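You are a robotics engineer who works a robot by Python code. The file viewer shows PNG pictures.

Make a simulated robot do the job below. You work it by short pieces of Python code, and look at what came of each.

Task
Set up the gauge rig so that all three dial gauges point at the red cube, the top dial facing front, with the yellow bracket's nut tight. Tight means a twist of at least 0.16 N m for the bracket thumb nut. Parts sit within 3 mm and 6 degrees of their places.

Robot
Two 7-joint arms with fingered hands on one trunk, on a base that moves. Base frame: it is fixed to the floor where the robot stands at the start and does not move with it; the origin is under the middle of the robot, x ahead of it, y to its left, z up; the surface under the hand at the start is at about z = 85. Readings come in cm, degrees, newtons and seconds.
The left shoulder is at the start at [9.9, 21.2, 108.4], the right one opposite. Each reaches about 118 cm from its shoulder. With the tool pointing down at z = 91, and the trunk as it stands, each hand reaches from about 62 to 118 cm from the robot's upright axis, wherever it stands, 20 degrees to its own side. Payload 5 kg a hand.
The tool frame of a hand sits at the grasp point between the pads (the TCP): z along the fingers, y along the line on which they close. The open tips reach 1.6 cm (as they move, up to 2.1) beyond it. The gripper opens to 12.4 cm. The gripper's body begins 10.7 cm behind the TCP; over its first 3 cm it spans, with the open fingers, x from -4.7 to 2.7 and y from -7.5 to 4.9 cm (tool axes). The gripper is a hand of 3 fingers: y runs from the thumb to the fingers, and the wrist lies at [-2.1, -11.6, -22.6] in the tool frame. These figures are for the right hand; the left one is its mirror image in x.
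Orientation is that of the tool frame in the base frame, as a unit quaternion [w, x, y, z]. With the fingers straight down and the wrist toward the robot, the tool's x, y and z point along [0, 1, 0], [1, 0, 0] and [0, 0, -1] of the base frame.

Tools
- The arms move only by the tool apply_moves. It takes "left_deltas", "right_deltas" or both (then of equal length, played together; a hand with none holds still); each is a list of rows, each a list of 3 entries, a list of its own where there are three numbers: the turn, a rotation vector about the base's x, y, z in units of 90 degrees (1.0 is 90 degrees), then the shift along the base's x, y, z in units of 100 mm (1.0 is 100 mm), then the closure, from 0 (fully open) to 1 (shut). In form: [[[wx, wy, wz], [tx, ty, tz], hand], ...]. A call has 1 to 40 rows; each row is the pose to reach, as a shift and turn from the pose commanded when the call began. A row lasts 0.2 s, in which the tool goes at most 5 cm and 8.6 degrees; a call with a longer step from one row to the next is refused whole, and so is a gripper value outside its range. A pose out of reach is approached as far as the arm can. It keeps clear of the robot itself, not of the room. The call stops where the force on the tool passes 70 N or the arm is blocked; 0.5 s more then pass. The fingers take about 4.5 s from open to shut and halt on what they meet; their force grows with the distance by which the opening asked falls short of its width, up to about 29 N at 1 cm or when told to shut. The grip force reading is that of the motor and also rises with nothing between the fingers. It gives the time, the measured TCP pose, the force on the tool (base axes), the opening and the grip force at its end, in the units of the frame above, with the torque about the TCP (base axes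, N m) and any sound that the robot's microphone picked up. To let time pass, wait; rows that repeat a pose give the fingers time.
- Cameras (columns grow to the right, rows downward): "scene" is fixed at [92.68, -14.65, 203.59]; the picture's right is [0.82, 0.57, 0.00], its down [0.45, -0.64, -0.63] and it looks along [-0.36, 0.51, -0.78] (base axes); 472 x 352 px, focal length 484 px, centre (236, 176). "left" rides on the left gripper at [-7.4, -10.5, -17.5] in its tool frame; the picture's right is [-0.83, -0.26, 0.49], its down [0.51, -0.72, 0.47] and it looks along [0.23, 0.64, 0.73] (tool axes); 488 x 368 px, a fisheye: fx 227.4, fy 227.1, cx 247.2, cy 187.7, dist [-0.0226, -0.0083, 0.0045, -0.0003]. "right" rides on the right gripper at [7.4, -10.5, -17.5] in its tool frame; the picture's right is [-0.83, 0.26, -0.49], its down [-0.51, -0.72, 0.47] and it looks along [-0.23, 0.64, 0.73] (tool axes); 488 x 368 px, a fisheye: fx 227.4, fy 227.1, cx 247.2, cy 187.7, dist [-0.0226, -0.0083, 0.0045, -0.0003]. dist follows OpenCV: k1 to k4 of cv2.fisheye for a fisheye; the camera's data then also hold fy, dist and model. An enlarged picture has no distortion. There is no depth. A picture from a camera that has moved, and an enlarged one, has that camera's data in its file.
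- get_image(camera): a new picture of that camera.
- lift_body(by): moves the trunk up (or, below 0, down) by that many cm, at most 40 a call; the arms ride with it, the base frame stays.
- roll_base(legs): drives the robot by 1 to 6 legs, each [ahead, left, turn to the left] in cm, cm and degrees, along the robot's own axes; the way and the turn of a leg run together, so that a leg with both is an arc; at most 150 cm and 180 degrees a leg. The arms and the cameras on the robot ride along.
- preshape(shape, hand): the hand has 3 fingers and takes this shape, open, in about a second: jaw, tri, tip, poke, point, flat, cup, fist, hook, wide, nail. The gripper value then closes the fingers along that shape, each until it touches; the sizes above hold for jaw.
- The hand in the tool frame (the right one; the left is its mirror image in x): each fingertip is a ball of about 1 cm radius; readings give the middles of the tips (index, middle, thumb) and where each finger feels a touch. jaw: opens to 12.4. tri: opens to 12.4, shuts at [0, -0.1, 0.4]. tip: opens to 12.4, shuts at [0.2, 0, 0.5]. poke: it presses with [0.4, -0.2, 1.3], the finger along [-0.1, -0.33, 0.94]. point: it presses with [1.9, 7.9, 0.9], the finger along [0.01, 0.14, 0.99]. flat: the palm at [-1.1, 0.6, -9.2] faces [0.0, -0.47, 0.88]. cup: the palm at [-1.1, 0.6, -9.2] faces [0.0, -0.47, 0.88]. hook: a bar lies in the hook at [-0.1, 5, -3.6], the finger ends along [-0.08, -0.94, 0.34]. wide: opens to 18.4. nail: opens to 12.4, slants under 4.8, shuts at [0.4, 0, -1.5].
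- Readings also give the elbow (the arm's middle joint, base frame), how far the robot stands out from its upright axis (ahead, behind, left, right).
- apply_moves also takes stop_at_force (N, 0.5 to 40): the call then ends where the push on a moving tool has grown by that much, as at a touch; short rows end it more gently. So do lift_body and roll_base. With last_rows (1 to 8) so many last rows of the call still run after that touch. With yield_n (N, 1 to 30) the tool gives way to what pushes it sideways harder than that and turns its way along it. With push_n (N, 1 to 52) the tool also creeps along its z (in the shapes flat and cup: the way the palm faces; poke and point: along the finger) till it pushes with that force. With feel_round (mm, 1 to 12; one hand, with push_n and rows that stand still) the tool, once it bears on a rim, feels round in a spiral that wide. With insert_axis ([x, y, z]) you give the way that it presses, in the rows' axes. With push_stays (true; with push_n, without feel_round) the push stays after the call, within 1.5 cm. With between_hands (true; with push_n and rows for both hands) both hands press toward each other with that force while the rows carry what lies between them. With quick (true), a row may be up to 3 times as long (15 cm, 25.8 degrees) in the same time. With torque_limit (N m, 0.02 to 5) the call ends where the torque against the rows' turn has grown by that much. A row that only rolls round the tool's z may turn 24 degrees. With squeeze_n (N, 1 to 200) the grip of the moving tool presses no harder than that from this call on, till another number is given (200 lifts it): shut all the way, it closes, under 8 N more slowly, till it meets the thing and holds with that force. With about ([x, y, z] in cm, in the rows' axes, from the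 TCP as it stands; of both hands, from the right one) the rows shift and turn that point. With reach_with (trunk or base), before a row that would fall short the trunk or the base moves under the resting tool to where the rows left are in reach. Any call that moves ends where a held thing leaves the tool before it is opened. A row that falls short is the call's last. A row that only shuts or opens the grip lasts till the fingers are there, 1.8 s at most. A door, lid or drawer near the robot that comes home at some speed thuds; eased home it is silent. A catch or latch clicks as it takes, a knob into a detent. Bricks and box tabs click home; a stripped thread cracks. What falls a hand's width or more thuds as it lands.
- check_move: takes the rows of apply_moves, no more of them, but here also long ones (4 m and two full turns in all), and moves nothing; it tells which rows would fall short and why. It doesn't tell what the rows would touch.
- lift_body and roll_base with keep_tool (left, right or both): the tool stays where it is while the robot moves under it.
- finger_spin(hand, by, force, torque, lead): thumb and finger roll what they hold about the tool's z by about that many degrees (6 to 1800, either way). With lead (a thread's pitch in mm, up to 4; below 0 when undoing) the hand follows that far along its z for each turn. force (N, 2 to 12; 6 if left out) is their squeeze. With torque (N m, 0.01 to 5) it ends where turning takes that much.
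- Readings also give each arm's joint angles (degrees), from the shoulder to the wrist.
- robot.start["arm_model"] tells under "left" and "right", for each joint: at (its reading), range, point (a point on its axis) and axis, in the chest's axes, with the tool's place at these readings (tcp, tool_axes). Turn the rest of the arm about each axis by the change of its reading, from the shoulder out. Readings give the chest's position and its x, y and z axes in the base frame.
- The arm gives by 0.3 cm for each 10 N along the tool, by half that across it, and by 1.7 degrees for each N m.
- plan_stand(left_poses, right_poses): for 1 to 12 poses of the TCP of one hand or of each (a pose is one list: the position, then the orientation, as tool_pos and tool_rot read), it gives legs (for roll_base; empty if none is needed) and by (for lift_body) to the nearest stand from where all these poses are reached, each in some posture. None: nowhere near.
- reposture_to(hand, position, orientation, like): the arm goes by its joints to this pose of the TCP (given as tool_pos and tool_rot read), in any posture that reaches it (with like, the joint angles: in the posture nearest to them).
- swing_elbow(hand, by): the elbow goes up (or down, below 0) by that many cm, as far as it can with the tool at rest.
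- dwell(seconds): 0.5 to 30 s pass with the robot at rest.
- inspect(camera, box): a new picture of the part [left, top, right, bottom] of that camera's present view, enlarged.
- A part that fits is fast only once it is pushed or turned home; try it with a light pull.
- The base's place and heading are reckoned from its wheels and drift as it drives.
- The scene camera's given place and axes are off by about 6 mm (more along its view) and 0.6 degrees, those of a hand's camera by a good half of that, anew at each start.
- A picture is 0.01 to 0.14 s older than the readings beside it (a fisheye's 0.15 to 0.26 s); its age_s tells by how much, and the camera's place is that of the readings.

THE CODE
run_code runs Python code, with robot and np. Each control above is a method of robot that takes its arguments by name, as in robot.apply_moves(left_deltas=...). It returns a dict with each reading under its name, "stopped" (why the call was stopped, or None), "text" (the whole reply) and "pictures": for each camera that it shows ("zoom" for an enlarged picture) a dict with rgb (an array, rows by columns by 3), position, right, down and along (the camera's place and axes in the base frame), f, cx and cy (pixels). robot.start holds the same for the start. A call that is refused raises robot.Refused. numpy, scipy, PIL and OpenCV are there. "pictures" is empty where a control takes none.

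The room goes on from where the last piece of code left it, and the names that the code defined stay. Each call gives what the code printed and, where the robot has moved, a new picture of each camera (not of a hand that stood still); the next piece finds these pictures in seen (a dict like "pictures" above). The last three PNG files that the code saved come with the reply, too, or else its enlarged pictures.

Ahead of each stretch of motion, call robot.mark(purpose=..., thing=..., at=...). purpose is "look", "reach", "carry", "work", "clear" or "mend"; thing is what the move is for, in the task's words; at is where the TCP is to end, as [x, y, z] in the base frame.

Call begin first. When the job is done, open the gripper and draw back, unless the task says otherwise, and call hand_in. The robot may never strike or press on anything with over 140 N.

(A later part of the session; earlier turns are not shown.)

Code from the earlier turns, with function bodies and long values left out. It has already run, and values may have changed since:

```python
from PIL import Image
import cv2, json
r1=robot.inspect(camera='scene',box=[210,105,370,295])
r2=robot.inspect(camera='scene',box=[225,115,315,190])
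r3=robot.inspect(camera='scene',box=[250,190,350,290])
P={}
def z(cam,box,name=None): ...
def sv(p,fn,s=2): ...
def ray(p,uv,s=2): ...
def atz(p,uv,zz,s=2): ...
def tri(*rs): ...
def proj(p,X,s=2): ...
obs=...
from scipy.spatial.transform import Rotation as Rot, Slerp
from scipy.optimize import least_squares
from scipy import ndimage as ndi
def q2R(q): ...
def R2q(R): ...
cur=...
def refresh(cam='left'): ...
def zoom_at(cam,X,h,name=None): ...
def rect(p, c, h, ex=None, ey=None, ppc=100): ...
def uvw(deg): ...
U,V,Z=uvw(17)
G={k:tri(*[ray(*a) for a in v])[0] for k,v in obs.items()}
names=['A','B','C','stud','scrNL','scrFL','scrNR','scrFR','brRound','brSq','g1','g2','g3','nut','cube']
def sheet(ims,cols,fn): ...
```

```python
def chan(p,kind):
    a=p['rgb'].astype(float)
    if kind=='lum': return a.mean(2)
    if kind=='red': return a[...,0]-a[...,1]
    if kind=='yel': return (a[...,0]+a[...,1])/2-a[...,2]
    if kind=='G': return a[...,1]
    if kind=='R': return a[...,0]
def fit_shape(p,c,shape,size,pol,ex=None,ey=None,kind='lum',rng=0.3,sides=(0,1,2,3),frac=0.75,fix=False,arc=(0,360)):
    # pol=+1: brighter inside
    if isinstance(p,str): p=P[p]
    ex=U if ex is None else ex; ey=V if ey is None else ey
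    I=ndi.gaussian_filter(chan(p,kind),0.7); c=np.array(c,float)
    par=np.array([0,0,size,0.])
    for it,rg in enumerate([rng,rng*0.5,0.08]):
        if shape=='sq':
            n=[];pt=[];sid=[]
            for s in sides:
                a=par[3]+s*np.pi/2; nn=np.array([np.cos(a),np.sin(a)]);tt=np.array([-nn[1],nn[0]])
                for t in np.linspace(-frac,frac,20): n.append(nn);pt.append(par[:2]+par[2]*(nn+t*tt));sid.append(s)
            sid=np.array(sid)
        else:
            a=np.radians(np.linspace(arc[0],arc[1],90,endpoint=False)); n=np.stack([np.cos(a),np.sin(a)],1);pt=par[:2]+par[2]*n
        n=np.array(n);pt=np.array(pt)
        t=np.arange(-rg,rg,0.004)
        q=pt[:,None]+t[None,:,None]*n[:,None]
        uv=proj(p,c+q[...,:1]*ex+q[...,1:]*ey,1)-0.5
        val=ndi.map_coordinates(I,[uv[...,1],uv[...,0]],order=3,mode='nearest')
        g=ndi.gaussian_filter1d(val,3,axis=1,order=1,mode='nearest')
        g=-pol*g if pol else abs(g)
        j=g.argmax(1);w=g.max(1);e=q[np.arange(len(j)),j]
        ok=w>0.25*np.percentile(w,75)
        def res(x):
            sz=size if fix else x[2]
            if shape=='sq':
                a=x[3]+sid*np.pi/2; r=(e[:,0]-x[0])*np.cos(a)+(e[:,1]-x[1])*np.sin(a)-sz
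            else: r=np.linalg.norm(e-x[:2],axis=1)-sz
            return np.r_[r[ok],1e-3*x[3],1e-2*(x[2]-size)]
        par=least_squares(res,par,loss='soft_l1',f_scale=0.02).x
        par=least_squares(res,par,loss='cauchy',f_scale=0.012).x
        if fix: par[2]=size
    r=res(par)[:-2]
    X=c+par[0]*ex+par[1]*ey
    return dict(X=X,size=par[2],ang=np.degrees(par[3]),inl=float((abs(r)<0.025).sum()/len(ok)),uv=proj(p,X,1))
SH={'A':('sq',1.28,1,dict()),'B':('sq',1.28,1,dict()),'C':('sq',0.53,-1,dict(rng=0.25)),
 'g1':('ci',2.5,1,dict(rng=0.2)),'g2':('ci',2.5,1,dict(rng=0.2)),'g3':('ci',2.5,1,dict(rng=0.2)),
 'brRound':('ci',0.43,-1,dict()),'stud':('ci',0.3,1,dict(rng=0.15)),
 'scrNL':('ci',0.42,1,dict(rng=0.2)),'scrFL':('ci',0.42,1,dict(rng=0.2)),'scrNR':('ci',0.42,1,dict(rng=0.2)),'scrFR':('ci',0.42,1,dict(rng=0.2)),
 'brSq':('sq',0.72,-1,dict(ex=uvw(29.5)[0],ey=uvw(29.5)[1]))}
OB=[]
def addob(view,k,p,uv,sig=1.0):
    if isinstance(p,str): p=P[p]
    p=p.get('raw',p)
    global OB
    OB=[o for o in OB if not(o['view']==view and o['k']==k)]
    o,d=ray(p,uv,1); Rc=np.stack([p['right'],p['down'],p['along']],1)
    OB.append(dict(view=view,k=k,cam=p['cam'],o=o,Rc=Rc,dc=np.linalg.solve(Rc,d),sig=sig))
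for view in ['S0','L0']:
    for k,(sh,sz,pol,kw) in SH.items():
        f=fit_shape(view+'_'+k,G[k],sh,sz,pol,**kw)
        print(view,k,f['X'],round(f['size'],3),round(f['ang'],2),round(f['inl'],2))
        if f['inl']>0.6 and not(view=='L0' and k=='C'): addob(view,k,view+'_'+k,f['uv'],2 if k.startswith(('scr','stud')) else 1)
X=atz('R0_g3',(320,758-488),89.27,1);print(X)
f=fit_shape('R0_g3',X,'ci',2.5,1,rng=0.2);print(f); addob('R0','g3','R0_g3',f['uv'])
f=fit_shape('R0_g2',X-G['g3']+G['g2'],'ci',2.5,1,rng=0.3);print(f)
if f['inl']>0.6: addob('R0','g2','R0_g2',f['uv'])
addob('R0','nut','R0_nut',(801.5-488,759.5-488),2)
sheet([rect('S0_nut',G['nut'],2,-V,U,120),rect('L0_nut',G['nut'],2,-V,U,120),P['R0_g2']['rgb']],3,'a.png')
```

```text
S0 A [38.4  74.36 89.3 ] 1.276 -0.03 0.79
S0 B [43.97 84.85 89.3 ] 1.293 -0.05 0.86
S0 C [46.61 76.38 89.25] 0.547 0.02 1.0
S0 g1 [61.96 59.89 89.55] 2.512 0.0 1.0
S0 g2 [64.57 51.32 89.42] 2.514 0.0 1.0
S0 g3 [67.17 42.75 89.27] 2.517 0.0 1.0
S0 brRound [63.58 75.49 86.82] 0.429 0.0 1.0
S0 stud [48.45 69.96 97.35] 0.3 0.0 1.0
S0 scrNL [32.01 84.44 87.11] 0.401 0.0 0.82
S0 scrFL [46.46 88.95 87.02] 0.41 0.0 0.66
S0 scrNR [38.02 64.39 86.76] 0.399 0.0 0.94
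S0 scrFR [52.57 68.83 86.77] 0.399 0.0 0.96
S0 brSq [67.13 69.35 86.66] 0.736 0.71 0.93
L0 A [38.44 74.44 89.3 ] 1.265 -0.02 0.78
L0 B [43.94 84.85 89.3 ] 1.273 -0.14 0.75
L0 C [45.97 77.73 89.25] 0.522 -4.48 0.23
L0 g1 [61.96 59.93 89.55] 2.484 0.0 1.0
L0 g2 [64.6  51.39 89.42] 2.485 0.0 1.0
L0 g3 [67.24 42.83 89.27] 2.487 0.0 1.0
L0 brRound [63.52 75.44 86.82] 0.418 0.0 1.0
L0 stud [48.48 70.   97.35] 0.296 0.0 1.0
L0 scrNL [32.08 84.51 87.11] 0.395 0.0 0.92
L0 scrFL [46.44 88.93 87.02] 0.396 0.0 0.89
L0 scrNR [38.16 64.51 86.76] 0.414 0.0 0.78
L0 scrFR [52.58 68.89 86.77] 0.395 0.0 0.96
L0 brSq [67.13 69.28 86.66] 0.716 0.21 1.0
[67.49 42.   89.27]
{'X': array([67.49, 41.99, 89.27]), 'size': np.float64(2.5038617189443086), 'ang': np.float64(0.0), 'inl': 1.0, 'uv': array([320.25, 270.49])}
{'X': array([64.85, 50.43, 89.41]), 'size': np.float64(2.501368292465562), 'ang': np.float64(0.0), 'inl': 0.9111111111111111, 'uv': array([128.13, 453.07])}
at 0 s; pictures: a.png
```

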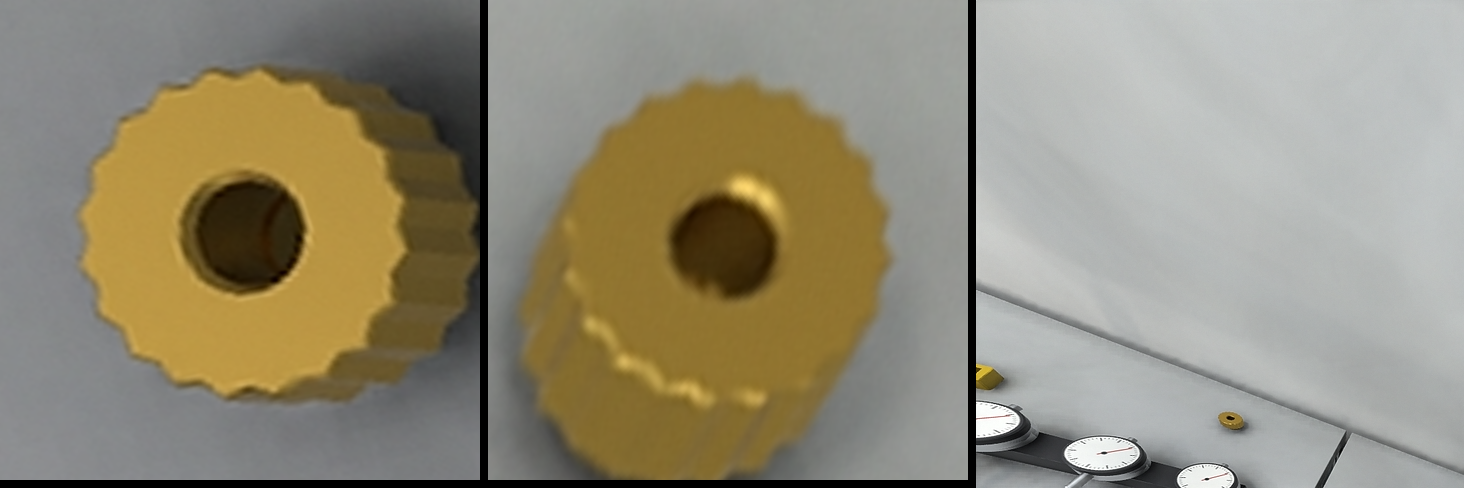

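```python
def rpt(c,h,ex,ey,ppc,px): return np.array(c)+(px[0]/ppc-h)*ex-(px[1]/ppc-h)*ey
addob('S0','nut','S0_nut',proj('S0_nut',rpt(G['nut'],2,-V,U,120,(242.5,233.5)),1),1.5)
addob('L0','nut','L0_nut',proj('L0_nut',rpt(G['nut'],2,-V,U,120,(241,238)),1),1.5)
P['s_cube']['cam']='scene';P['l_cube']['cam']='left'
def quadc(q):
    q=np.c_[np.array(q,float),np.ones(4)]; x=np.cross(np.cross(q[0],q[2]),np.cross(q[1],q[3])); return x[:2]/x[2]
addob('S0','cube','s_cube',quadc([(421,191),(570,229),(524,348),(372,309)])/2,2)
addob('L0','cube','l_cube',quadc([(396,307),(583,461),(441,591),(263,432)])/2,2)
CAL={'scene':np.zeros(6),'left':np.zeros(6),'right':np.zeros(6)}
EXTRA=[]
def bundle(verbose=True):
    global U,V,YAW
    ks=sorted({o['k'] for o in OB}); vs=sorted({o['view'] for o in OB if o['cam']!='scene'})
    cams=['scene','left','right']
    x0=np.r_[np.concatenate([CAL[c] for c in cams]),np.concatenate([G[k] for k in ks]),np.zeros(6*len(vs)),17.0]
    def un(x):
        return {c:x[6*i:6*i+6] for i,c in enumerate(cams)},{k:x[18+3*i:21+3*i] for i,k in enumerate(ks)},{v:x[18+3*len(ks)+6*i:24+3*len(ks)+6*i] for i,v in enumerate(vs)}
    def res(x):
        cal,g,vn=un(x); r=[]; u,v,_=uvw(x[-1])
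        for o in OB:
            c=cal[o['cam']]+(vn[o['view']] if o['view'] in vn else 0)
            Rc=o['Rc']@Rot.from_rotvec(np.radians(c[3:])).as_matrix(); oo=o['o']+o['Rc']@c[:3]
            d=g[o['k']]-oo; L=np.linalg.norm(d); dd=Rc@o['dc'];dd/=np.linalg.norm(dd)
            r.append((d/L-dd)*L/(0.008*o['sig']))
        r.append(cal['scene']/np.array([.4,.4,.8,.4,.4,.4]))
        for c in cams[1:]: r.append(cal[c]/np.array([.25,.25,.4,.25,.25,.25]))
        for w in vs: r.append(vn[w]/np.array([.025,.025,.025,.05,.05,.05]))
        s=0.004
        r.append(np.array([g['A'][2]-g['B'][2],g['g1'][2]-g['g2'][2],g['g1'][2]-g['g3'][2],g['brSq'][2]-g['brRound'][2],
           g['scrNL'][2]-g['scrFL'][2],g['scrNL'][2]-g['scrNR'][2],g['scrNL'][2]-g['scrFR'][2],
           (g['A']-g['C'])@v,(g['B']-g['C'])@u,(g['stud']-g['C'])@u,(g['scrNL']-g['scrNR'])@u,(g['scrFL']-g['scrFR'])@u,(g['scrNL']-g['scrFL'])@v,(g['scrNR']-g['scrFR'])@v])/s)
        for f in EXTRA: r.append(np.atleast_1d(f(g)))
        return np.concatenate(r)
    S=least_squares(res,x0,loss='soft_l1',f_scale=2)
    cal,g,vn=un(S.x); cov=np.linalg.inv(S.jac.T@S.jac); sd=un(np.sqrt(np.diag(cov)))
    CAL.update(cal);G.update(g);YAW=S.x[-1];U,V,_=uvw(YAW)
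    VN.update(vn)
    if verbose:
        for c in cams: print(c,cal[c],sd[0][c])
        for k in ks: print(k,g[k],sd[1][k],'rig',np.array([(g[k]-g['C'])@U,(g[k]-g['C'])@V]))
        for w in vs: print(w,vn[w])
        r=res(S.x)[:3*len(OB)].reshape(-1,3);print('yaw',YAW,'rms',np.sqrt((r**2).sum(1).mean()),[(o['view'],o['k'],round(float(np.linalg.norm(a)),1)) for o,a in zip(OB,r) if np.linalg.norm(a)>2.5])
VN={}
bundle()
def cal(p,view=None):
    if isinstance(p,str): p=P[p]
    p=p.get('raw',p)
    c=CAL[p['cam']]+(VN.get(view,0) if view else 0);Rc=np.stack([p['right'],p['down'],p['along']],1);R2=Rc@Rot.from_rotvec(np.radians(c[3:])).as_matrix()
    q=dict(p);q.update(position=p['position']+Rc@c[:3],right=R2[:,0],down=R2[:,1],along=R2[:,2],raw=p);return q
for k in P:
    if 'cam' not in P[k]: P[k]['cam']={'s':'scene','l':'left','r':'right'}[k[0]]
for c in cur: cur[c]['cam']=c
def rig(X): X=np.array(X); return np.array([(X-G['C'])@U,(X-G['C'])@V,X[2]])
def W(u,v,zz): return np.array([G['C'][0],G['C'][1],0])+u*U+v*V+zz*Z
sc=cal(cur['scene'])
for uv in [(235,95),(389,127),(153,270),(354,331)]: print('table',atz(sc,uv,85,1),rig(atz(sc,uv,85,1)))
```

```text
scene [ 0.07  0.08  0.11 -0.17 -0.01  0.18] [0.26 0.25 0.57 0.06 0.11 0.13]
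left [ 0.04  0.03 -0.18  0.45  0.25 -0.21] [0.21 0.21 0.25 0.12 0.1  0.13]
right [-0.01 -0.05  0.03  0.09 -0.24  0.07] [0.2  0.19 0.26 0.14 0.15 0.15]
A [38.61 74.18 88.72] [0.25 0.29 0.37] rig [-8.38  0.  ]
B [44.21 84.65 88.72] [0.27 0.34 0.37] rig [0.   8.41]
C [46.64 76.6  88.16] [0.25 0.3  0.38] rig [0. 0.]
brRound [63.89 75.02 86.55] [0.27 0.29 0.38] rig [16.06 -6.49]
brSq [67.45 68.78 86.55] [0.27 0.26 0.38] rig [ 17.68 -13.49]
cube [43.15 53.66 89.94] [0.22 0.21 0.37] rig [ -9.96 -20.96]
g1 [62.26 59.41 89.39] [0.25 0.22 0.37] rig [ 10.01 -20.96]
g2 [64.86 50.81 89.39] [0.25 0.2  0.37] rig [ 10.01 -29.95]
g3 [67.46 42.21 89.39] [0.25 0.18 0.37] rig [ 10.02 -38.94]
nut [78.98 50.28 86.96] [0.29 0.21 0.38] rig [ 23.38 -34.52]
scrFL [46.75 88.72 86.44] [0.28 0.36 0.38] rig [ 3.6  11.57]
scrFR [52.85 68.46 86.43] [0.25 0.26 0.38] rig [ 3.6  -9.58]
scrNL [32.21 84.34 86.43] [0.28 0.34 0.38] rig [-11.58  11.57]
scrNR [38.32 64.08 86.43] [0.24 0.25 0.38] rig [-11.58  -9.59]
stud [48.71 69.71 96.92] [0.24 0.26 0.33] rig [ 0.  -7.2]
L0 [ 0.    0.   -0.    0.01  0.01 -0.01]
R0 [-0.   -0.    0.    0.   -0.01  0.  ]
yaw 16.7626147371278 rms 0.6227491818854346 []
table [17.36 93.43 85.  ] [-23.18  24.57  85.  ]
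table [ 69.69 109.91  85.  ] [31.68 25.25 85.  ]
table [38.9  23.28 85.  ] [-22.78 -48.82  85.  ]
table [91.23 38.9  85.  ] [ 31.82 -48.96  85.  ]
at 0 s; pictures: none, as the robot has not moved
```

```python
from PIL import ImageDraw
def grid(im,h,ppc,ox=0,oy=0,step=1,sx=1):
    im=Image.fromarray(im.copy());d=ImageDraw.Draw(im,'RGBA');n=im.width
    for t in np.arange(np.ceil((oy-h)/step)*step,oy+h,step):
        y=(h-(t-oy))*ppc; d.line([(0,y),(n,y)],fill=(0,255,0,70));d.text((2,y),'%g'%round(t,2),fill=(255,255,0,255))
    for t in np.arange(np.ceil((ox-h)/step)*step,ox+h,step):
        x=(h+sx*(t-ox))*ppc; d.line([(x,0),(x,n)],fill=(0,255,0,70));d.text((x+2,2),'%g'%round(t,2),fill=(255,255,0,255))
    return np.array(im)
a=grid(rect(cal('S0_stud'),W(0,-8.4,93),4,U,Z,60),4,60,0,93)
b=grid(rect(cal('S0_stud'),W(0,-7.9,94),4,U,Z,60),4,60,0,94)
c=grid(rect(cal('s_cube'),W(-10,-22.46,88),4,U,Z,60),4,60,0,88)
d=grid(rect(cal('R0_g3'),np.r_[G['g3'][:2],88]-3*U,4,U,Z,60),4,60,-3,88)
e=grid(rect(cal('R0_g3'),np.r_[G['g3'][:2],88]-2.7*uvw(62)[0],4,-uvw(62)[1],Z,60),4,60,0,88)
f=grid(rect(cal('R0_nut'),np.r_[G['nut'][:2],86]-1.35*uvw(54)[0],4,-uvw(54)[1],Z,60),4,60,0,86)
sheet([a,b,c,d,e,f],3,'a.png')
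for k in ['t1','t2','t3']:
    X,e_=tri(*[ray(cal(a[0]),a[1],a[2]) for a in obs[k]]);print(k,rig(X),e_)
zoom_at('scene',G['g3']-2*U,6,'S0_g3b')
a=grid(rect(cal('S0_g3b'),np.r_[G['g3'][:2],88.45]-2*U,6,U,V,60),6,60,-2,0)
b=grid(rect(cal('l_br'),np.r_[G['g1'][:2],88.45]-2*U,6,U,V,60),6,60,-2,0)
sheet([a,b],2,'b.png')
sv(cur['scene'],'c.png',2.5)
```

```text
t1 [  3.27 -21.    88.43] [0.02, 0.02]
t2 [  3.28 -29.99  88.43] [0.02, 0.02]
t3 [  3.3  -38.95  88.41] [0.0, 0.0]
at 0 s; pictures: a.png, b.png, c.png
```

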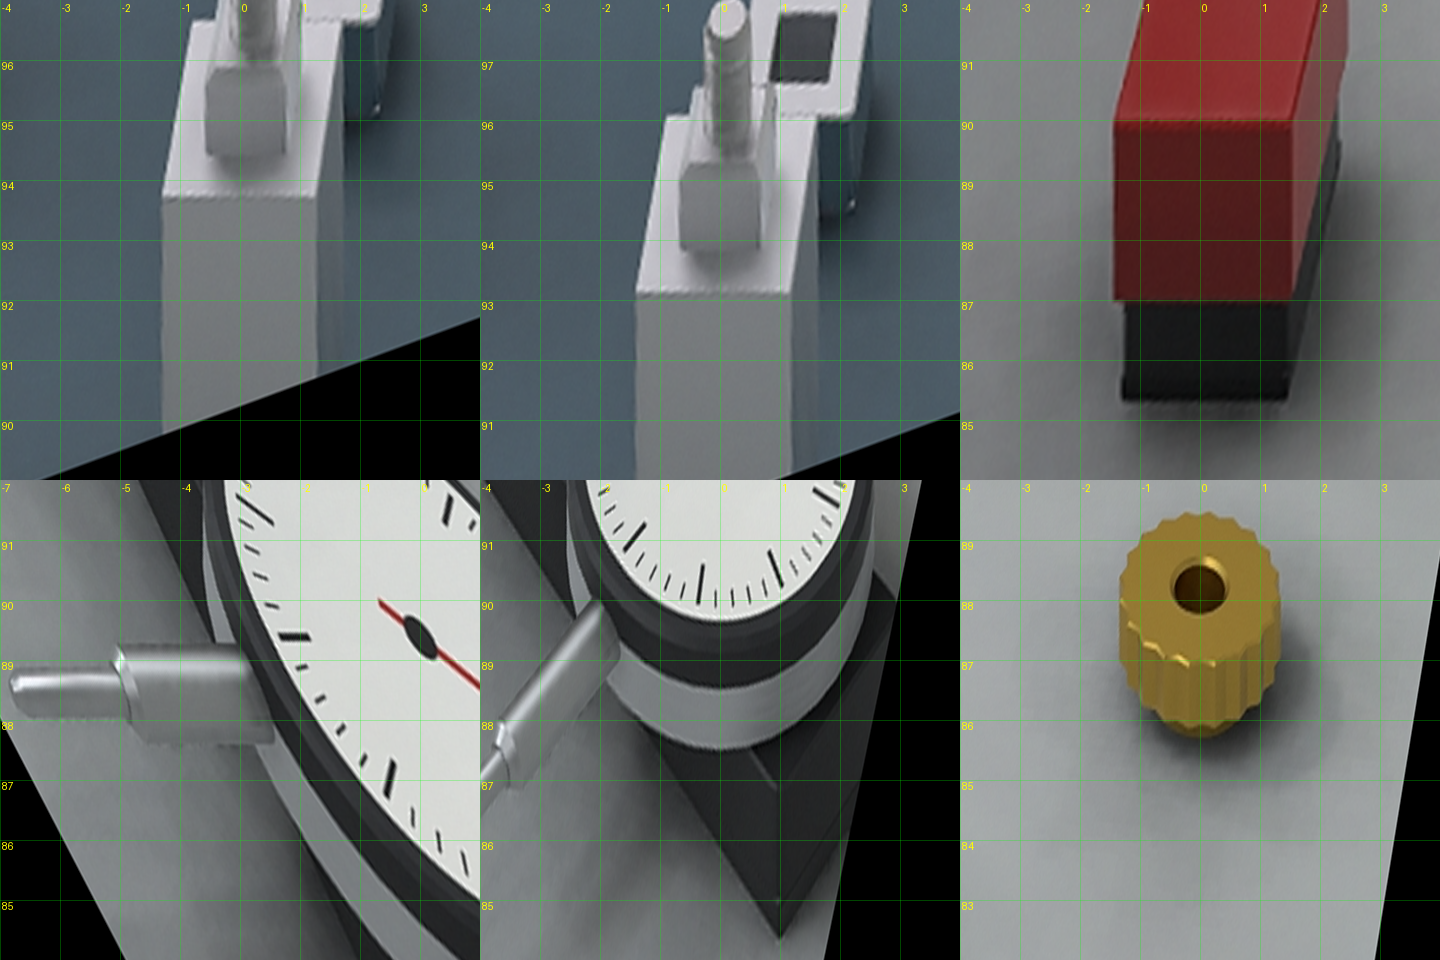

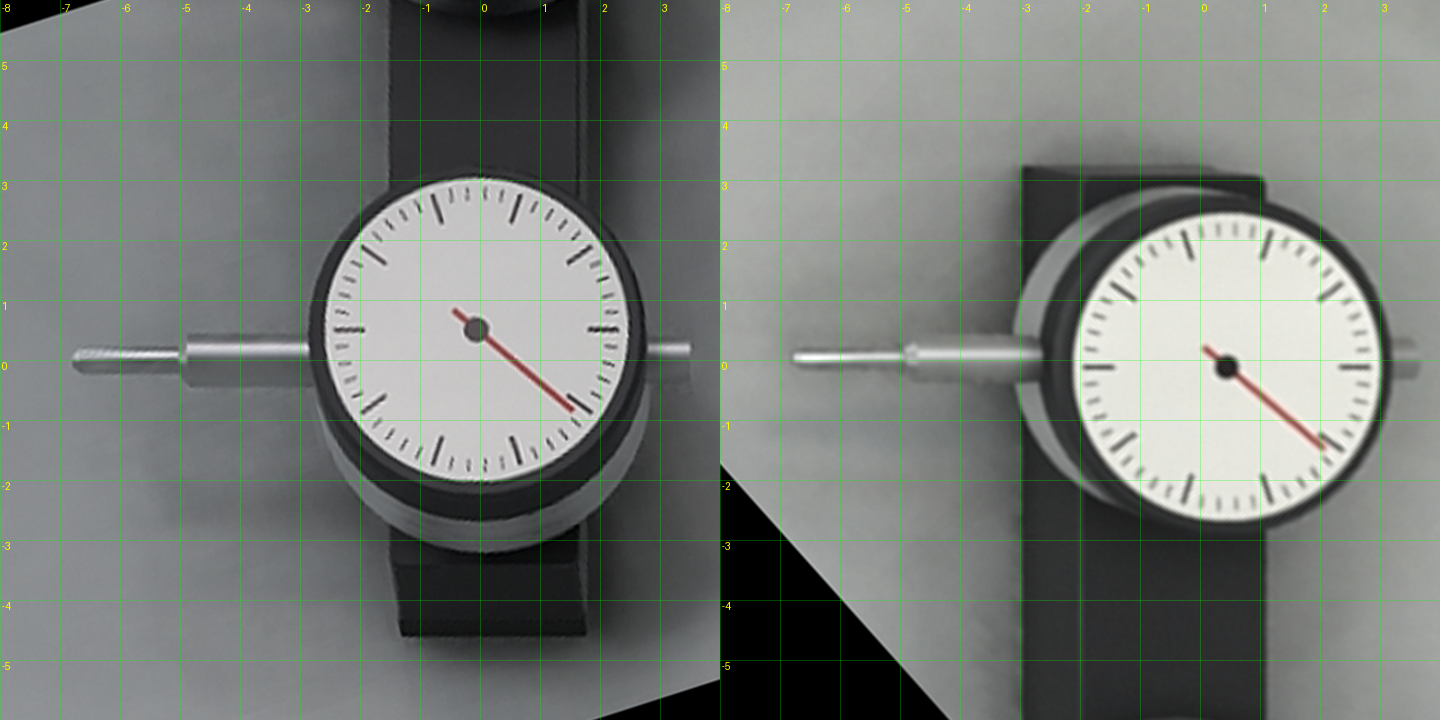

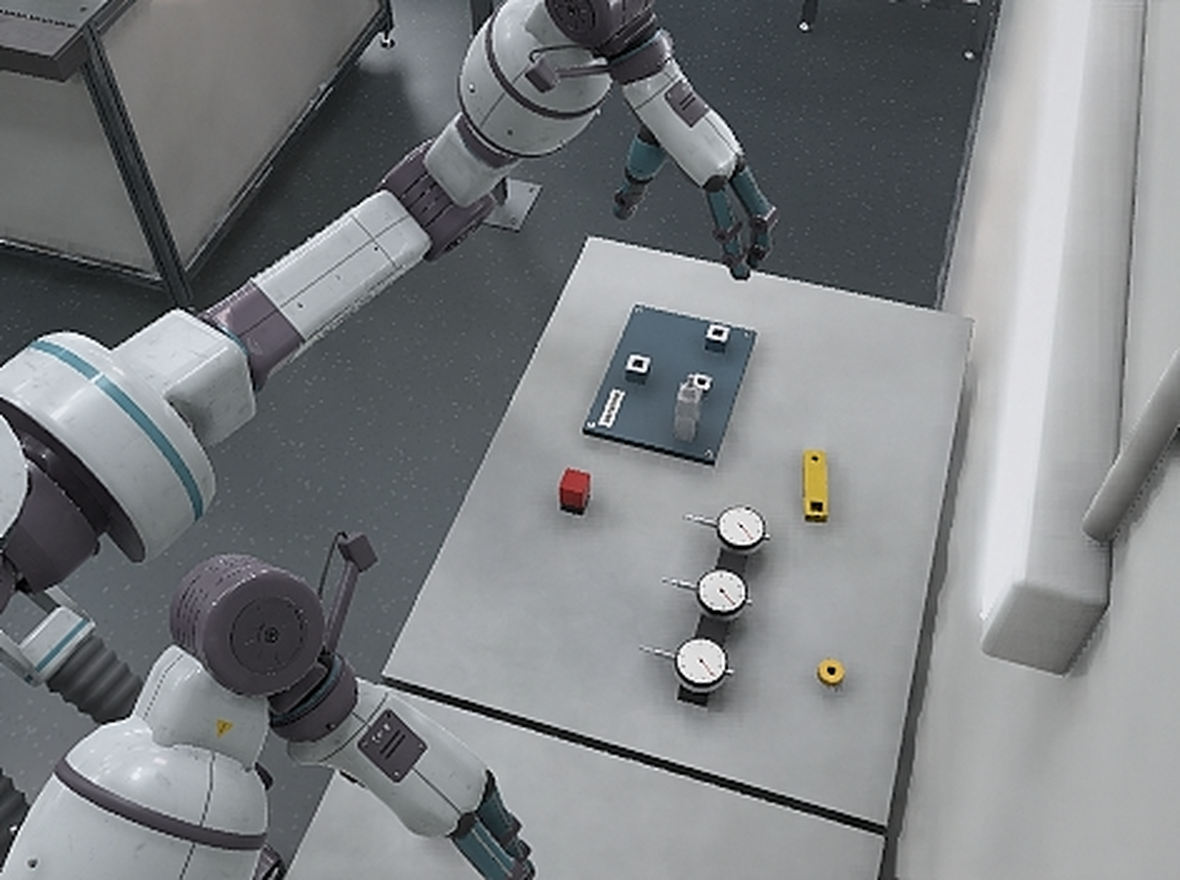

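```python
def atplane(p,uv,X0,n,s=2):
    o,d=ray(p,uv,s); return o+d*((np.array(X0)-o)@n)/(d@n)
for uw in (33,35):
    a=atplane(sc,(1108,597),W(uw,0,0),U,2.5);b=atplane(sc,(1068,673),W(uw,0,0),U,2.5)
    print('duct',rig(a),rig(b),rig(atz(sc,(1025,583),a[2],2.5)),rig(atz(sc,(983,652),b[2],2.5)))
AM=robot.start['arm_model']['left']
ST=robot.start
def fk(q,st=None):
    st=st or ST
    Rc=np.array(st['chest axes']).T;pc=np.array(st['chest position'])
    R=np.eye(3);t=np.zeros(3);pts=[]
    for i in range(7):
        p=np.array(AM['point'][i]);pts.append(pc+Rc@(R@p+t))
        Ri=Rot.from_rotvec(np.array(AM['axis'][i])*np.radians(q[i]-AM['at'][i])).as_matrix()
        t=t+R@(p-Ri@p);R=R@Ri
    return pc+Rc@(R@np.array(AM['tcp'])+t),Rc@R@np.array(AM['tool_axes']).T,np.array(pts)
print(fk(AM['at']))
LIM=np.array(AM['range'])
def ik(p,R,q0,w=0.01,qref=None):
    qref=q0 if qref is None else qref
    def res(q):
        a,b,_=fk(q);return np.r_[a-p,30*Rot.from_matrix(b@R.T).as_rotvec(),w*0.1*(q-qref)]
    s=least_squares(res,np.clip(q0,LIM[:,0]+2.1,LIM[:,1]-2.1),bounds=(LIM[:,0]+2,LIM[:,1]-2))
    return s.x,np.linalg.norm(res(s.x)[:6])
def Rdown(psi):
    y=uvw(YAW+psi)[0];zz=-Z;return np.stack([np.cross(y,zz),y,zz],1)
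def RV(ax,deg): return Rot.from_rotvec(np.array(ax)*np.radians(deg)).as_matrix()
plan=[('cube',W(-10,-21,89),Rdown(0)),('C',W(0,0,90.3),Rdown(0)),('g3',W(10,-39,89),Rdown(-48)),('B',W(0,8.4,91),Rdown(42)),
('g2',W(10,-30,89),Rdown(-70)),('mid',W(0,-15,100),Rdown(20)),('A',W(-8.4,0,91),Rdown(110)),('br',W(17.5,-13,86.5),Rdown(13)),('post',W(0,-6.7,95.5),Rdown(0)),('nut',W(23.4,-34.5,87),Rdown(0))]
for t in (0,20,35):
    plan+=[('g1 t%d'%t,W(10,-21,89),RV(V,t)@Rdown(90)),('mid',W(5,-10,105),RV(V,t-45)@Rdown(90)),('topH',W(0,0,104),RV(V,t-90)@Rdown(90)),('top',W(0,0,98.2),RV(V,t-90)@Rdown(90))]
q=np.array(AM['at'])
for n,p,R in plan:
    q,e=ik(p,R,q,qref=np.array(AM['at']));pts=fk(q)[2];print(n,q.round(0),round(e,2),'elbow',rig(pts[3]).round(0),'wrist',rig(pts[5]).round(0))
```

```text
duct [ 33.   -61.96 150.19] [ 33.   -62.95 143.78] [ 28.9  -62.4  150.19] [ 28.43 -63.07 143.78]
duct [ 35.   -56.86 143.16] [ 35.   -57.99 135.92] [ 30.36 -57.36 143.16] [ 29.83 -58.12 135.92]
(array([ 48.05,  66.78, 120.45]), array([[ 0.,  1.,  0.],
       [ 1.,  0.,  0.],
       [ 0., -0., -1.]]), array([[  9.9 ,  12.84, 108.39],
       [  9.9 ,  21.22, 108.39],
       [  9.89,  35.49, 106.83],
       [ 11.87,  69.11, 106.16],
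       [ 19.99,  71.47, 118.04],
       [ 36.47,  68.92, 143.01],
       [ 39.79,  68.92, 138.62]]))
cube [  18.   47.   55.  141.   59. -106.   23.] 0.0 elbow [-48.  -5.  79.] wrist [-22. -19. 112.]
C [ 20.  54.  61. 108.  61. -97.  -1.] 0.0 elbow [-45.  -2.  84.] wrist [-12.   2. 113.]
g3 [ 61.  53.   4. 113.  71. -94.  -8.] 0.0 elbow [-25. -10.  84.] wrist [  4. -29. 112.]
B [  18.   57.   60.  106.   38. -101.   31.] 0.0 elbow [-44.  -1.  86.] wrist [-10.   2. 114.]
g2 [  60.   56.   10.  101.   87. -100.  -37.] 0.0 elbow [-26.  -8.  86.] wrist [  8. -18. 112.]
mid [  26.   67.   49.  125.   57. -109.   42.] 0.0 elbow [-38.   1.  92.] wrist [-12. -17. 123.]
A [ -64.   71.  103.  118.   67. -113.  128.] 2.33 elbow [-50.   5. 111.] wrist [ -8. -10. 113.]
br [ 43.  67.  15. 102.  50. -84.  31.] 0.0 elbow [-33.  -2.  91.] wrist [  6. -14. 109.]
post [  23.   58.   58.  115.   63. -101.    9.] 0.0 elbow [-42.  -1.  86.] wrist [-12.  -5. 118.]
nut [-18. 110.  47. 102.  69. -54.  56.] 0.0 elbow [-22.  -5. 117.] wrist [ 12. -32. 110.]
g1 t0 [  -9.  108.   40.  108.   74. -107.  134.] 0.0 elbow [-25.  -4. 118.] wrist [  8. -33. 112.]
mid [  26.   67.   44.  130.   28. -113.  116.] 0.0 elbow [-39.   1.  92.] wrist [-12. -22. 119.]
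topH [ 71.   6.  72. 134.  14. -70.  53.] 0.0 elbow [-22. -43.  70.] wrist [-23. -12. 102.]
top [ 73.  -0.  79. 132.  20. -65.  43.] 0.0 elbow [-22. -48.  70.] wrist [-23. -12.  96.]
g1 t20 [  90.   -0.   37.   95.  -87. -113.   18.] 0.0 elbow [-12. -52.  82.] wrist [ 16. -33. 111.]
mid [  93.   13.   39.  121.  -55. -113.   23.] 0.0 elbow [ -9. -42.  85.] wrist [ -6. -22. 125.]
topH [ 53.  25.  60. 134.   7. -90.  73.] 0.0 elbow [-32. -25.  68.] wrist [-22. -12. 110.]
top [ 54.  15.  64. 134.   6. -83.  65.] 0.0 elbow [-32. -32.  66.] wrist [-22. -12. 104.]
g1 t35 [  94.   -1.   41.   84.  -99. -113.   13.] 0.0 elbow [-10. -53.  85.] wrist [ 21. -33. 109.]
mid [  98.   12.   38.  112.  -69. -113.   14.] 0.0 elbow [ -7. -43.  89.] wrist [ -1. -22. 127.]
topH [  43.   40.   56.  131.   11. -104.   81.] 0.0 elbow [-36. -13.  74.] wrist [-20. -12. 115.]
top [ 42.  31.  57. 132.   7. -98.  77.] 0.0 elbow [-37. -18.  69.] wrist [-20. -12. 109.]
at 0 s; pictures: none, as the robot has not moved
```

```python
def swivel(pts):
    s,e,w=pts[1],pts[3],pts[5];a=(w-s)/np.linalg.norm(w-s)
    d=-Z-(-Z@a)*a;d/=np.linalg.norm(d);l=np.cross(a,d);x=e-s
    return np.degrees(np.arctan2(x@l,x@d))
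def iks(p,R,sw,st,q0):
    def res(q):
        a,b,pts=fk(q,st);return np.r_[a-p,30*Rot.from_matrix(b@R.T).as_rotvec(),0.3*(swivel(pts)-sw)]
    s=least_squares(res,q0,max_nfev=25,xtol=1e-4,ftol=1e-4);return s.x,np.linalg.norm(s.fun)
print(swivel(fk(AM['at'])[2]))
import time
t0=time.time()
sel=[plan[i] for i in (0,2,4,6,10,13,14,17)]
for dz,bow,x in [(0,36.3,8.3),(20,12,3)]:
    st={'chest axes':RV([0,1,0],bow).T,'chest position':[x,0,109.57+dz]}
    print('--- lift',dz)
    for n,p,R in sel:
        q=np.array(AM['at'])
        for sw in (30,55,80):
            q,e=iks(p,R,sw,st,q);pts=fk(q,st)[2]
            print(n,sw,q.round(0),'margin',np.minimum(q-LIM[:,0],LIM[:,1]-q).min().round(0),'elbow',rig(pts[3]).round(0))
print(time.time()-t0)
print(robot.plan_stand(left_poses=[list(map(float,np.r_[p,R2q(R)])) for n,p,R in sel[:6]])['text'])
```

```text
41.04318245927199
--- lift 0
cube 30 [  29.   41.   53.  141.   55. -115.   17.] margin 0.0 elbow [-44. -10.  74.]
cube 55 [  1.  53.  63. 141.  64. -94.  30.] margin 3.0 elbow [-53.   0.  86.]
cube 80 [-40.  60.  86. 141.  69. -71.  39.] margin 3.0 elbow [-58.   5. 103.]
g3 30 [  64.   42.   11.  113.   64. -105.  -12.] margin 10.0 elbow [-23. -17.  79.]
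g3 55 [ 61.  62.  -3. 113.  77. -85.  -5.] margin 30.0 elbow [-27.  -6.  89.]
g3 80 [ 84.  81. -39. 113.  89. -63.  -2.] margin 31.0 elbow [-29.  -0. 104.]
g2 30 [  63.   47.   16.  101.   79. -110.  -38.] margin 5.0 elbow [-24. -14.  81.]
g2 55 [ 58.  65.   4. 101.  94. -90. -37.] margin 25.0 elbow [-28.  -4.  91.]
g2 80 [ 70.  83. -25. 101. 110. -71. -41.] margin 43.0 elbow [-31.   1. 104.]
A 30 [  43.   49.   40.  117.  -10. -147.   66.] margin -32.0 elbow [-34.  -8.  79.]
A 55 [  18.   64.   47.  117.   33. -142.  103.] margin -27.0 elbow [-42.   1.  90.]
A 80 [ -36.   74.   83.  117.   60. -126.  125.] margin -11.0 elbow [-47.   5. 105.]
g1 t0 30 [  70.   40.    4.  108.  -11. -143.   72.] margin -28.0 elbow [-20. -20.  80.]
g1 t0 55 [  72.   59.  -14.  108.   29. -140.  105.] margin -25.0 elbow [-23.  -9.  90.]
g1 t0 80 [ 102.   76.  -58.  108.   57. -125.  125.] margin -10.0 elbow [-24.  -3. 104.]
top 30 [ 18.  24.  56. 132.   1. -51. 118.] margin 12.0 elbow [-56. -18.  68.]
top 55 [ -3.  37.  55. 132.  -9. -53. 148.] margin 12.0 elbow [-63.  -7.  79.]
top 80 [-29.  49.  61. 132. -16. -58. 176.] margin -4.0 elbow [-65.   1.  94.]
g1 t20 30 [  77.   39.   -2.   95.  -21. -150.   53.] margin -35.0 elbow [-17. -22.  83.]
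g1 t20 55 [  83.   56.  -24.   95.   28. -149.   91.] margin -34.0 elbow [-18. -12.  92.]
g1 t20 80 [ 111.   69.  -67.   95.   62. -135.  113.] margin -20.0 elbow [-20.  -7. 104.]
top 30 [ 21.  33.  59. 134.  12. -77. 103.] margin 10.0 elbow [-51. -13.  71.]
top 55 [ -4.  44.  63. 134.  13. -71. 127.] margin 10.0 elbow [-60.  -3.  82.]
top 80 [-35.  52.  74. 134.  12. -66. 152.] margin 10.0 elbow [-63.   3.  99.]
--- lift 20
cube 30 [ -3.  23.  39. 131.  33. -91.   3.] margin 13.0 elbow [-58. -19.  87.]
cube 55 [-19.  40.  36. 131.  40. -77.  22.] margin 13.0 elbow [-61.  -5.  98.]
cube 80 [-39.  58.  39. 131.  42. -61.  41.] margin 13.0 elbow [-60.   4. 112.]
g3 30 [ 28.  33.   8. 102.  52. -88. -27.] margin 27.0 elbow [-35. -20.  92.]
g3 55 [ 28.  52.  -8. 102.  65. -71. -16.] margin 42.0 elbow [-34.  -9. 101.]
g3 80 [ 42.  69. -38. 102.  76. -52.  -9.] margin 42.0 elbow [-32.  -3. 114.]
g2 30 [ 30.  37.  14.  90.  66. -97. -55.] margin 18.0 elbow [-33. -17.  95.]
g2 55 [ 28.  54.  -3.  90.  83. -80. -50.] margin 35.0 elbow [-34.  -7. 103.]
g2 80 [ 39.  70. -31.  90. 101. -62. -51.] margin 53.0 elbow [-33.  -2. 115.]
A 30 [  12.   35.   33.  109.  -10. -128.   82.] margin -13.0 elbow [-45. -14.  91.]
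A 55 [  -2.   52.   27.  109.   19. -126.  108.] margin -11.0 elbow [-48.  -3. 101.]
A 80 [ -20.   70.   28.  109.   44. -115.  129.] margin -0.0 elbow [-48.   4. 115.]
g1 t0 30 [  34.   32.    2.   96.  -10. -123.   86.] margin -8.0 elbow [-31. -22.  93.]
g1 t0 55 [  37.   50.  -17.   96.   19. -122.  108.] margin -7.0 elbow [-30. -11. 102.]
g1 t0 80 [  56.   65.  -51.   96.   43. -112.  127.] margin 3.0 elbow [-27.  -6. 114.]
top 30 [ -7.  15.  43. 115. -28. -29. 139.] margin 29.0 elbow [-64. -24.  85.]
top 55 [-21.  31.  33. 115. -41. -42. 170.] margin 2.0 elbow [-67. -10.  94.]
top 80 [-34.  48.  27. 115. -43. -57. 192.] margin -20.0 elbow [-64.  -0. 106.]
g1 t20 30 [  44.   32.   -3.   82.  -12. -133.   73.] margin -18.0 elbow [-25. -24.  97.]
g1 t20 55 [  49.   48.  -26.   82.   21. -131.   96.] margin -16.0 elbow [-24. -15. 104.]
g1 t20 80 [  67.   59.  -60.   82.   50. -121.  113.] margin -6.0 elbow [-22. -10. 115.]
top 30 [ -6.  19.  45. 121.  -6. -52. 110.] margin 23.0 elbow [-61. -21.  86.]
top 55 [-21.  35.  38. 121. -12. -55. 138.] margin 23.0 elbow [-65.  -8.  96.]
top 80 [-39.  51.  37. 121. -15. -60. 164.] margin 8.0 elbow [-64.   2. 109.]
0.9271583557128906
legs: []
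by: 0.0
at 0 s; pictures: scene
```

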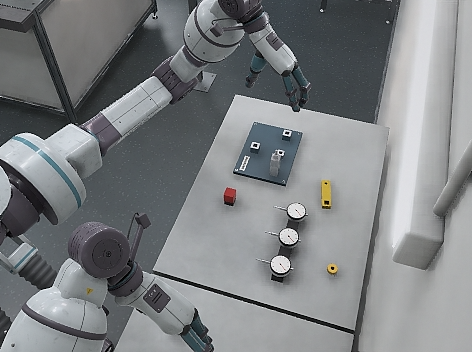

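```python
robot.mark(purpose='reach',thing='red cube',at=[43.1,53.7,88.6])
r=robot.lift_body(by=22,keep_tool='left');ST=r
print(r['text'])
print(fk(r['left_joint angles'])[0],swivel(fk(r['left_joint angles'])[2]))
```

```text
clock: 4.0
left_tool_pos: [48.13, 66.7, 120.27]
left_tool_rot: [-0.001, 0.707, 0.707, 0.0]
left_force: [0.2, -0.2, 0.2]
left_ft_torque: [-0.01, 0.02, -0.01]
left_opening: 12.37
left_gripper_force: 0.0
left_shape: jaw
left_fingertips: [[-0.98, 7.12, 0.36], [1.64, 7.08, 0.52], [-0.01, -7.18, 0.2]]
left_joint angles: [21.2, 60.9, 47.2, 110.5, 70.3, -104.1, -1.7]
left_elbow: [7.77, 64.23, 109.64]
right_tool_pos: [63.54, 7.51, 133.88]
right_tool_rot: [0.001, 0.707, 0.707, 0.0]
right_force: [0.1, -0.1, -0.4]
right_ft_torque: [-0.01, 0.01, 0.0]
right_opening: 12.35
right_gripper_force: 0.0
right_shape: jaw
right_fingertips: [[0.89, 7.1, 0.38], [-1.61, 7.3, 0.55], [-0.01, -7.19, 0.13]]
right_joint angles: [113.6, 18.3, -59.7, 108.7, 62.3, -115.0, 75.3]
right_elbow: [51.36, -33.16, 134.47]
trunk travel left (down, up): [-49.3, 7.1]
robot x, y, heading: [-0.0, -0.06, 0.1]
stands out: [73.1, 26.0, 75.9, 41.6]
chest position: [3.46, -0.04, 131.12]
chest axes: [[0.9354, 0.0, -0.3536], [0.0, 1.0, 0.0], [0.3536, 0.0, 0.9354]]
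[ 48.14  66.71 120.34] 36.965391178950846
at 4 s; pictures: scene, right
```

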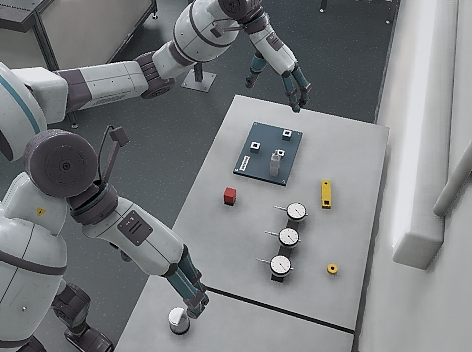

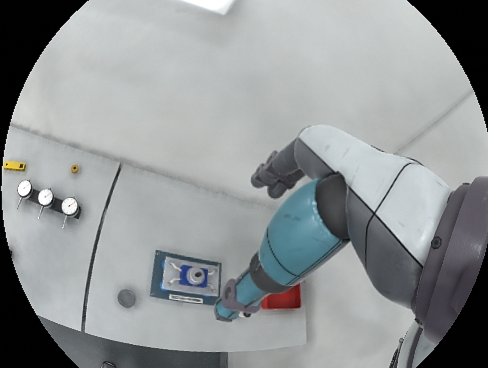

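```python
def pose(st=None):
    st=st or ST; return np.array(st['left_tool_pos'],float),q2R(st['left_tool_rot'])
CMD={'p':pose()[0],'R':pose()[1],'c':0.0}
def sync(): CMD['p'],CMD['R']=pose()
def clo(w): return float(np.clip(1-w/12.4,0,1))
def mkrows(ps,Rs,cs):
    return [[list(map(float,Rot.from_matrix(R@CMD['R'].T).as_rotvec()/(np.pi/2))),list(map(float,(p-CMD['p'])/10)),float(c)] for p,R,c in zip(ps,Rs,cs)]
def path(wps,v=3.5,w=7.0,blend=2.0):
    # wps: (p,R,c); corner-rounded, eased path from the commanded pose
    K=[(CMD['p'],CMD['R'],CMD['c'])]
    for p,R,c in wps: K.append((K[-1][0] if p is None else np.array(p,float),K[-1][1] if R is None else R,K[-1][2] if c is None else c))
    T=[0]
    for a,b in zip(K,K[1:]):
        T.append(T[-1]+max(np.linalg.norm(b[0]-a[0])/v,np.degrees(Rot.from_matrix(b[1]@a[1].T).magnitude())/w,abs(b[2]-a[2])/0.045,0.3))
    T=np.array(T);n=int(np.ceil(T[-1]+blend));ts=np.linspace(-blend/2,T[-1]+blend/2,n+1)[1:]
    sl=Slerp(T,Rot.from_matrix([k[1] for k in K]));PP=np.array([k[0] for k in K]);ps=[];Rs=[];cs=[]
    for t in ts:
        tt=np.clip(t+np.linspace(-blend/2,blend/2,21),0,T[-1])
        ps.append(np.array([np.interp(tt,T,PP[:,i]).mean() for i in range(3)]));Rs.append(sl(tt).mean().as_matrix());cs.append(np.clip(np.interp(tt,T,[k[2] for k in K]).mean(),0,1))
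    return ps,Rs,cs
def show(r):
    p,R=pose(r)
    print('t',r['clock'],'stop',r['stopped'],'| rig',rig(p),'err',p-CMD['p'],np.degrees(Rot.from_matrix(R@CMD['R'].T).as_rotvec()))
    B=np.stack([U,V,Z])
    print(' F(uvz)',B@np.array(r['left_force']),'T',B@np.array(r['left_ft_torque']),'open',r['left_opening'],'gf',r['left_gripper_force'],'tips',r['left_fingertips'])
    print(' q',r['left_joint angles'],'elbow',rig(r['left_elbow']),'chest',r['chest position'])
    known=('clock','left_tool','left_force:','left_ft','left_opening','left_gripper_force','left_shape','left_fingertips','left_joint','left_elbow','right_','trunk','robot x','stands','chest')
    for l in r['text'].split('\n'):
        if not l.startswith(known): print(' >',l)
def run(ps,Rs,cs,**kw):
    global ST
    r=robot.apply_moves(left_deltas=mkrows(ps,Rs,cs),**kw);ST=r
    CMD.update(p=ps[-1],R=Rs[-1],c=cs[-1]);show(r)
    for c,p in r['pictures'].items(): cur[c]=p;p['cam']=c
    return r
def go(wps,v=3.5,w=7.0,blend=2.0,hold=0,**kw):
    ps,Rs,cs=path(wps,v,w,blend)
    return run(ps+[ps[-1]]*hold,Rs+[Rs[-1]]*hold,cs+[cs[-1]]*hold,**kw)
def chk(wps,**kw):
    ps,Rs,cs=path(wps,**kw);r=robot.check_move(left_deltas=mkrows(ps,Rs,cs));print(len(ps),r['text']);return r
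tgt=np.r_[G['cube'][:2],93.5]-0.35*V
wp=[(tgt+6*Z,Rdown(0),clo(6)),(tgt,None,clo(5.2))]
c_=chk(wp);print(c_.keys())
```

```text
16 every row is in reach
left fingertips at the last pose, as now bent (base frame): [[50.3, 54.5, 93.3], [49.5, 56.9, 93.2], [36.3, 51.3, 93.5]]
dict_keys(['stopped', 'text', 'every row is in reach', 'left fingertips at the last pose, as now bent (base frame)', 'pictures'])
at 4 s; pictures: scene
```

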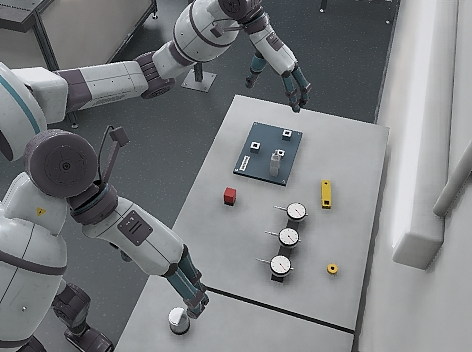

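```python
SH['A']=('sq',0.65,-1,dict(rng=0.25));SH['B']=('sq',0.65,-1,dict(rng=0.25))
SH['cube']=('sq',1.47,0,dict(kind='G',rng=0.25))
def survey(view,cam,ks,fn='a.png',add=True,h=3.5):
    refresh(cam);cur[cam]['cam']=cam;ims=[]
    for k in ks:
        uv=proj(cur[cam],G[k],1)
        if not(15<uv[0]<473 and 8<uv[1]<360): continue
        p=cal(zoom_at(cam,G[k],h,view+'_'+k),view)
        im=rect(p,G[k],3,-V,U,45)
        if k in SH:
            sh,sz,pol,kw=SH[k]
            try: f=fit_shape(p,G[k],sh,sz,pol,**kw)
            except Exception as e: continue
            good=f['inl']>0.7 and abs(f['size']-sz)<0.05
            print(view,k,'d',rig(f['X'])[:2]-rig(G[k])[:2],round(f['size'],3),round(f['ang'],2),round(f['inl'],2),good)
            if good and add: addob(view,k,p,f['uv'],2 if k.startswith(('scr','stud','cube')) else 1)
        im=Image.fromarray(im);d=ImageDraw.Draw(im);d.text((3,3),k,fill=(255,255,0));d.line([(130,135),(140,135)],fill=(0,255,0));d.line([(135,130),(135,140)],fill=(0,255,0));ims.append(np.array(im))
    if fn and ims: sheet(ims,5,fn)
survey('R1','right',['g1','g2','g3','brSq','nut'],'b.png')
survey('L1','left',names,None)
r=go(wp)
survey('L2','left',names,'a.png')
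```

```text
R1 g1 d [-0.09  0.04] 2.512 0.0 1.0 True
R1 g2 d [-0.09  0.04] 2.505 0.0 1.0 True
R1 g3 d [-0.12  0.02] 2.503 0.0 1.0 True
R1 brSq d [-0.08  0.03] 0.722 -0.08 1.0 True
L1 A d [0.14 0.16] 0.669 0.22 0.75 True
L1 B d [0.19 0.22] 0.647 -0.09 0.75 True
L1 C d [0.19 0.15] 0.54 0.23 0.72 True
L1 stud d [0.21 0.14] 0.304 0.0 0.96 True
L1 scrFL d [0.21 0.24] 0.4 0.0 0.92 True
L1 scrNR d [0.16 0.14] 0.419 0.0 0.8 True
L1 scrFR d [0.22 0.15] 0.401 0.0 1.0 True
L1 brRound d [0.26 0.17] 0.424 0.0 1.0 True
L1 brSq d [0.26 0.15] 0.724 0.26 1.0 True
L1 g1 d [0.23 0.11] 2.514 0.0 1.0 True
L1 g2 d [0.23 0.09] 2.514 0.0 1.0 True
L1 g3 d [0.22 0.08] 2.512 0.0 1.0 True
L1 cube d [0.17 0.1 ] 1.5 0.07 1.0 True
t 7.6 stop None | rig [-10.13 -21.19  93.62] err [-0.2   0.07  0.12] [ 0.16  0.02 -0.02]
 F(uvz) [-0.22  1.01  0.8 ] T [-0.01  0.03 -0.01] open 5.19 gf 0.1 tips [[-0.81, 3.51, 0.47], [1.58, 3.51, 0.48], [-0.05, -3.64, 0.32]]
 q [-2.6, 34.8, 38.7, 133.7, 40.0, -86.9, 15.3] elbow [-59.42  -9.88  94.53] chest [3.38, -0.0, 131.14]
 > left joints allow a turn about the tool's z of: [220.0, -50.0]
L2 A d [-0.13  0.15] 0.622 -0.92 0.38 False
L2 B d [0.01 0.1 ] 0.514 5.38 0.3 False
L2 C d [-0.23 -0.37] 0.513 0.11 0.93 True
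L2 stud d [-0.02 -0.04] 0.306 0.0 0.48 False
L2 scrNL d [-0.03  0.13] 0.31 0.0 0.33 False
L2 scrFL d [ 0.01 -0.15] 0.463 0.0 0.57 False
L2 scrNR d [-0.07 -0.22] 0.395 0.0 0.89 True
L2 scrFR d [ 0.12 -0.12] 0.377 0.0 0.42 False
L2 brRound d [0.08 0.11] 0.548 0.0 0.28 False
L2 brSq d [-0.5  -0.09] 0.762 -11.53 0.45 False
L2 g1 d [-0.32 -0.15] 2.482 0.0 1.0 True
L2 g2 d [-0.32 -0.06] 2.483 0.0 1.0 True
L2 g3 d [-0.32  0.03] 2.482 0.0 1.0 True
L2 cube d [-0.15 -0.16] 1.482 -0.08 0.57 False
at 8 s; pictures: scene, left, b.png, a.png
```

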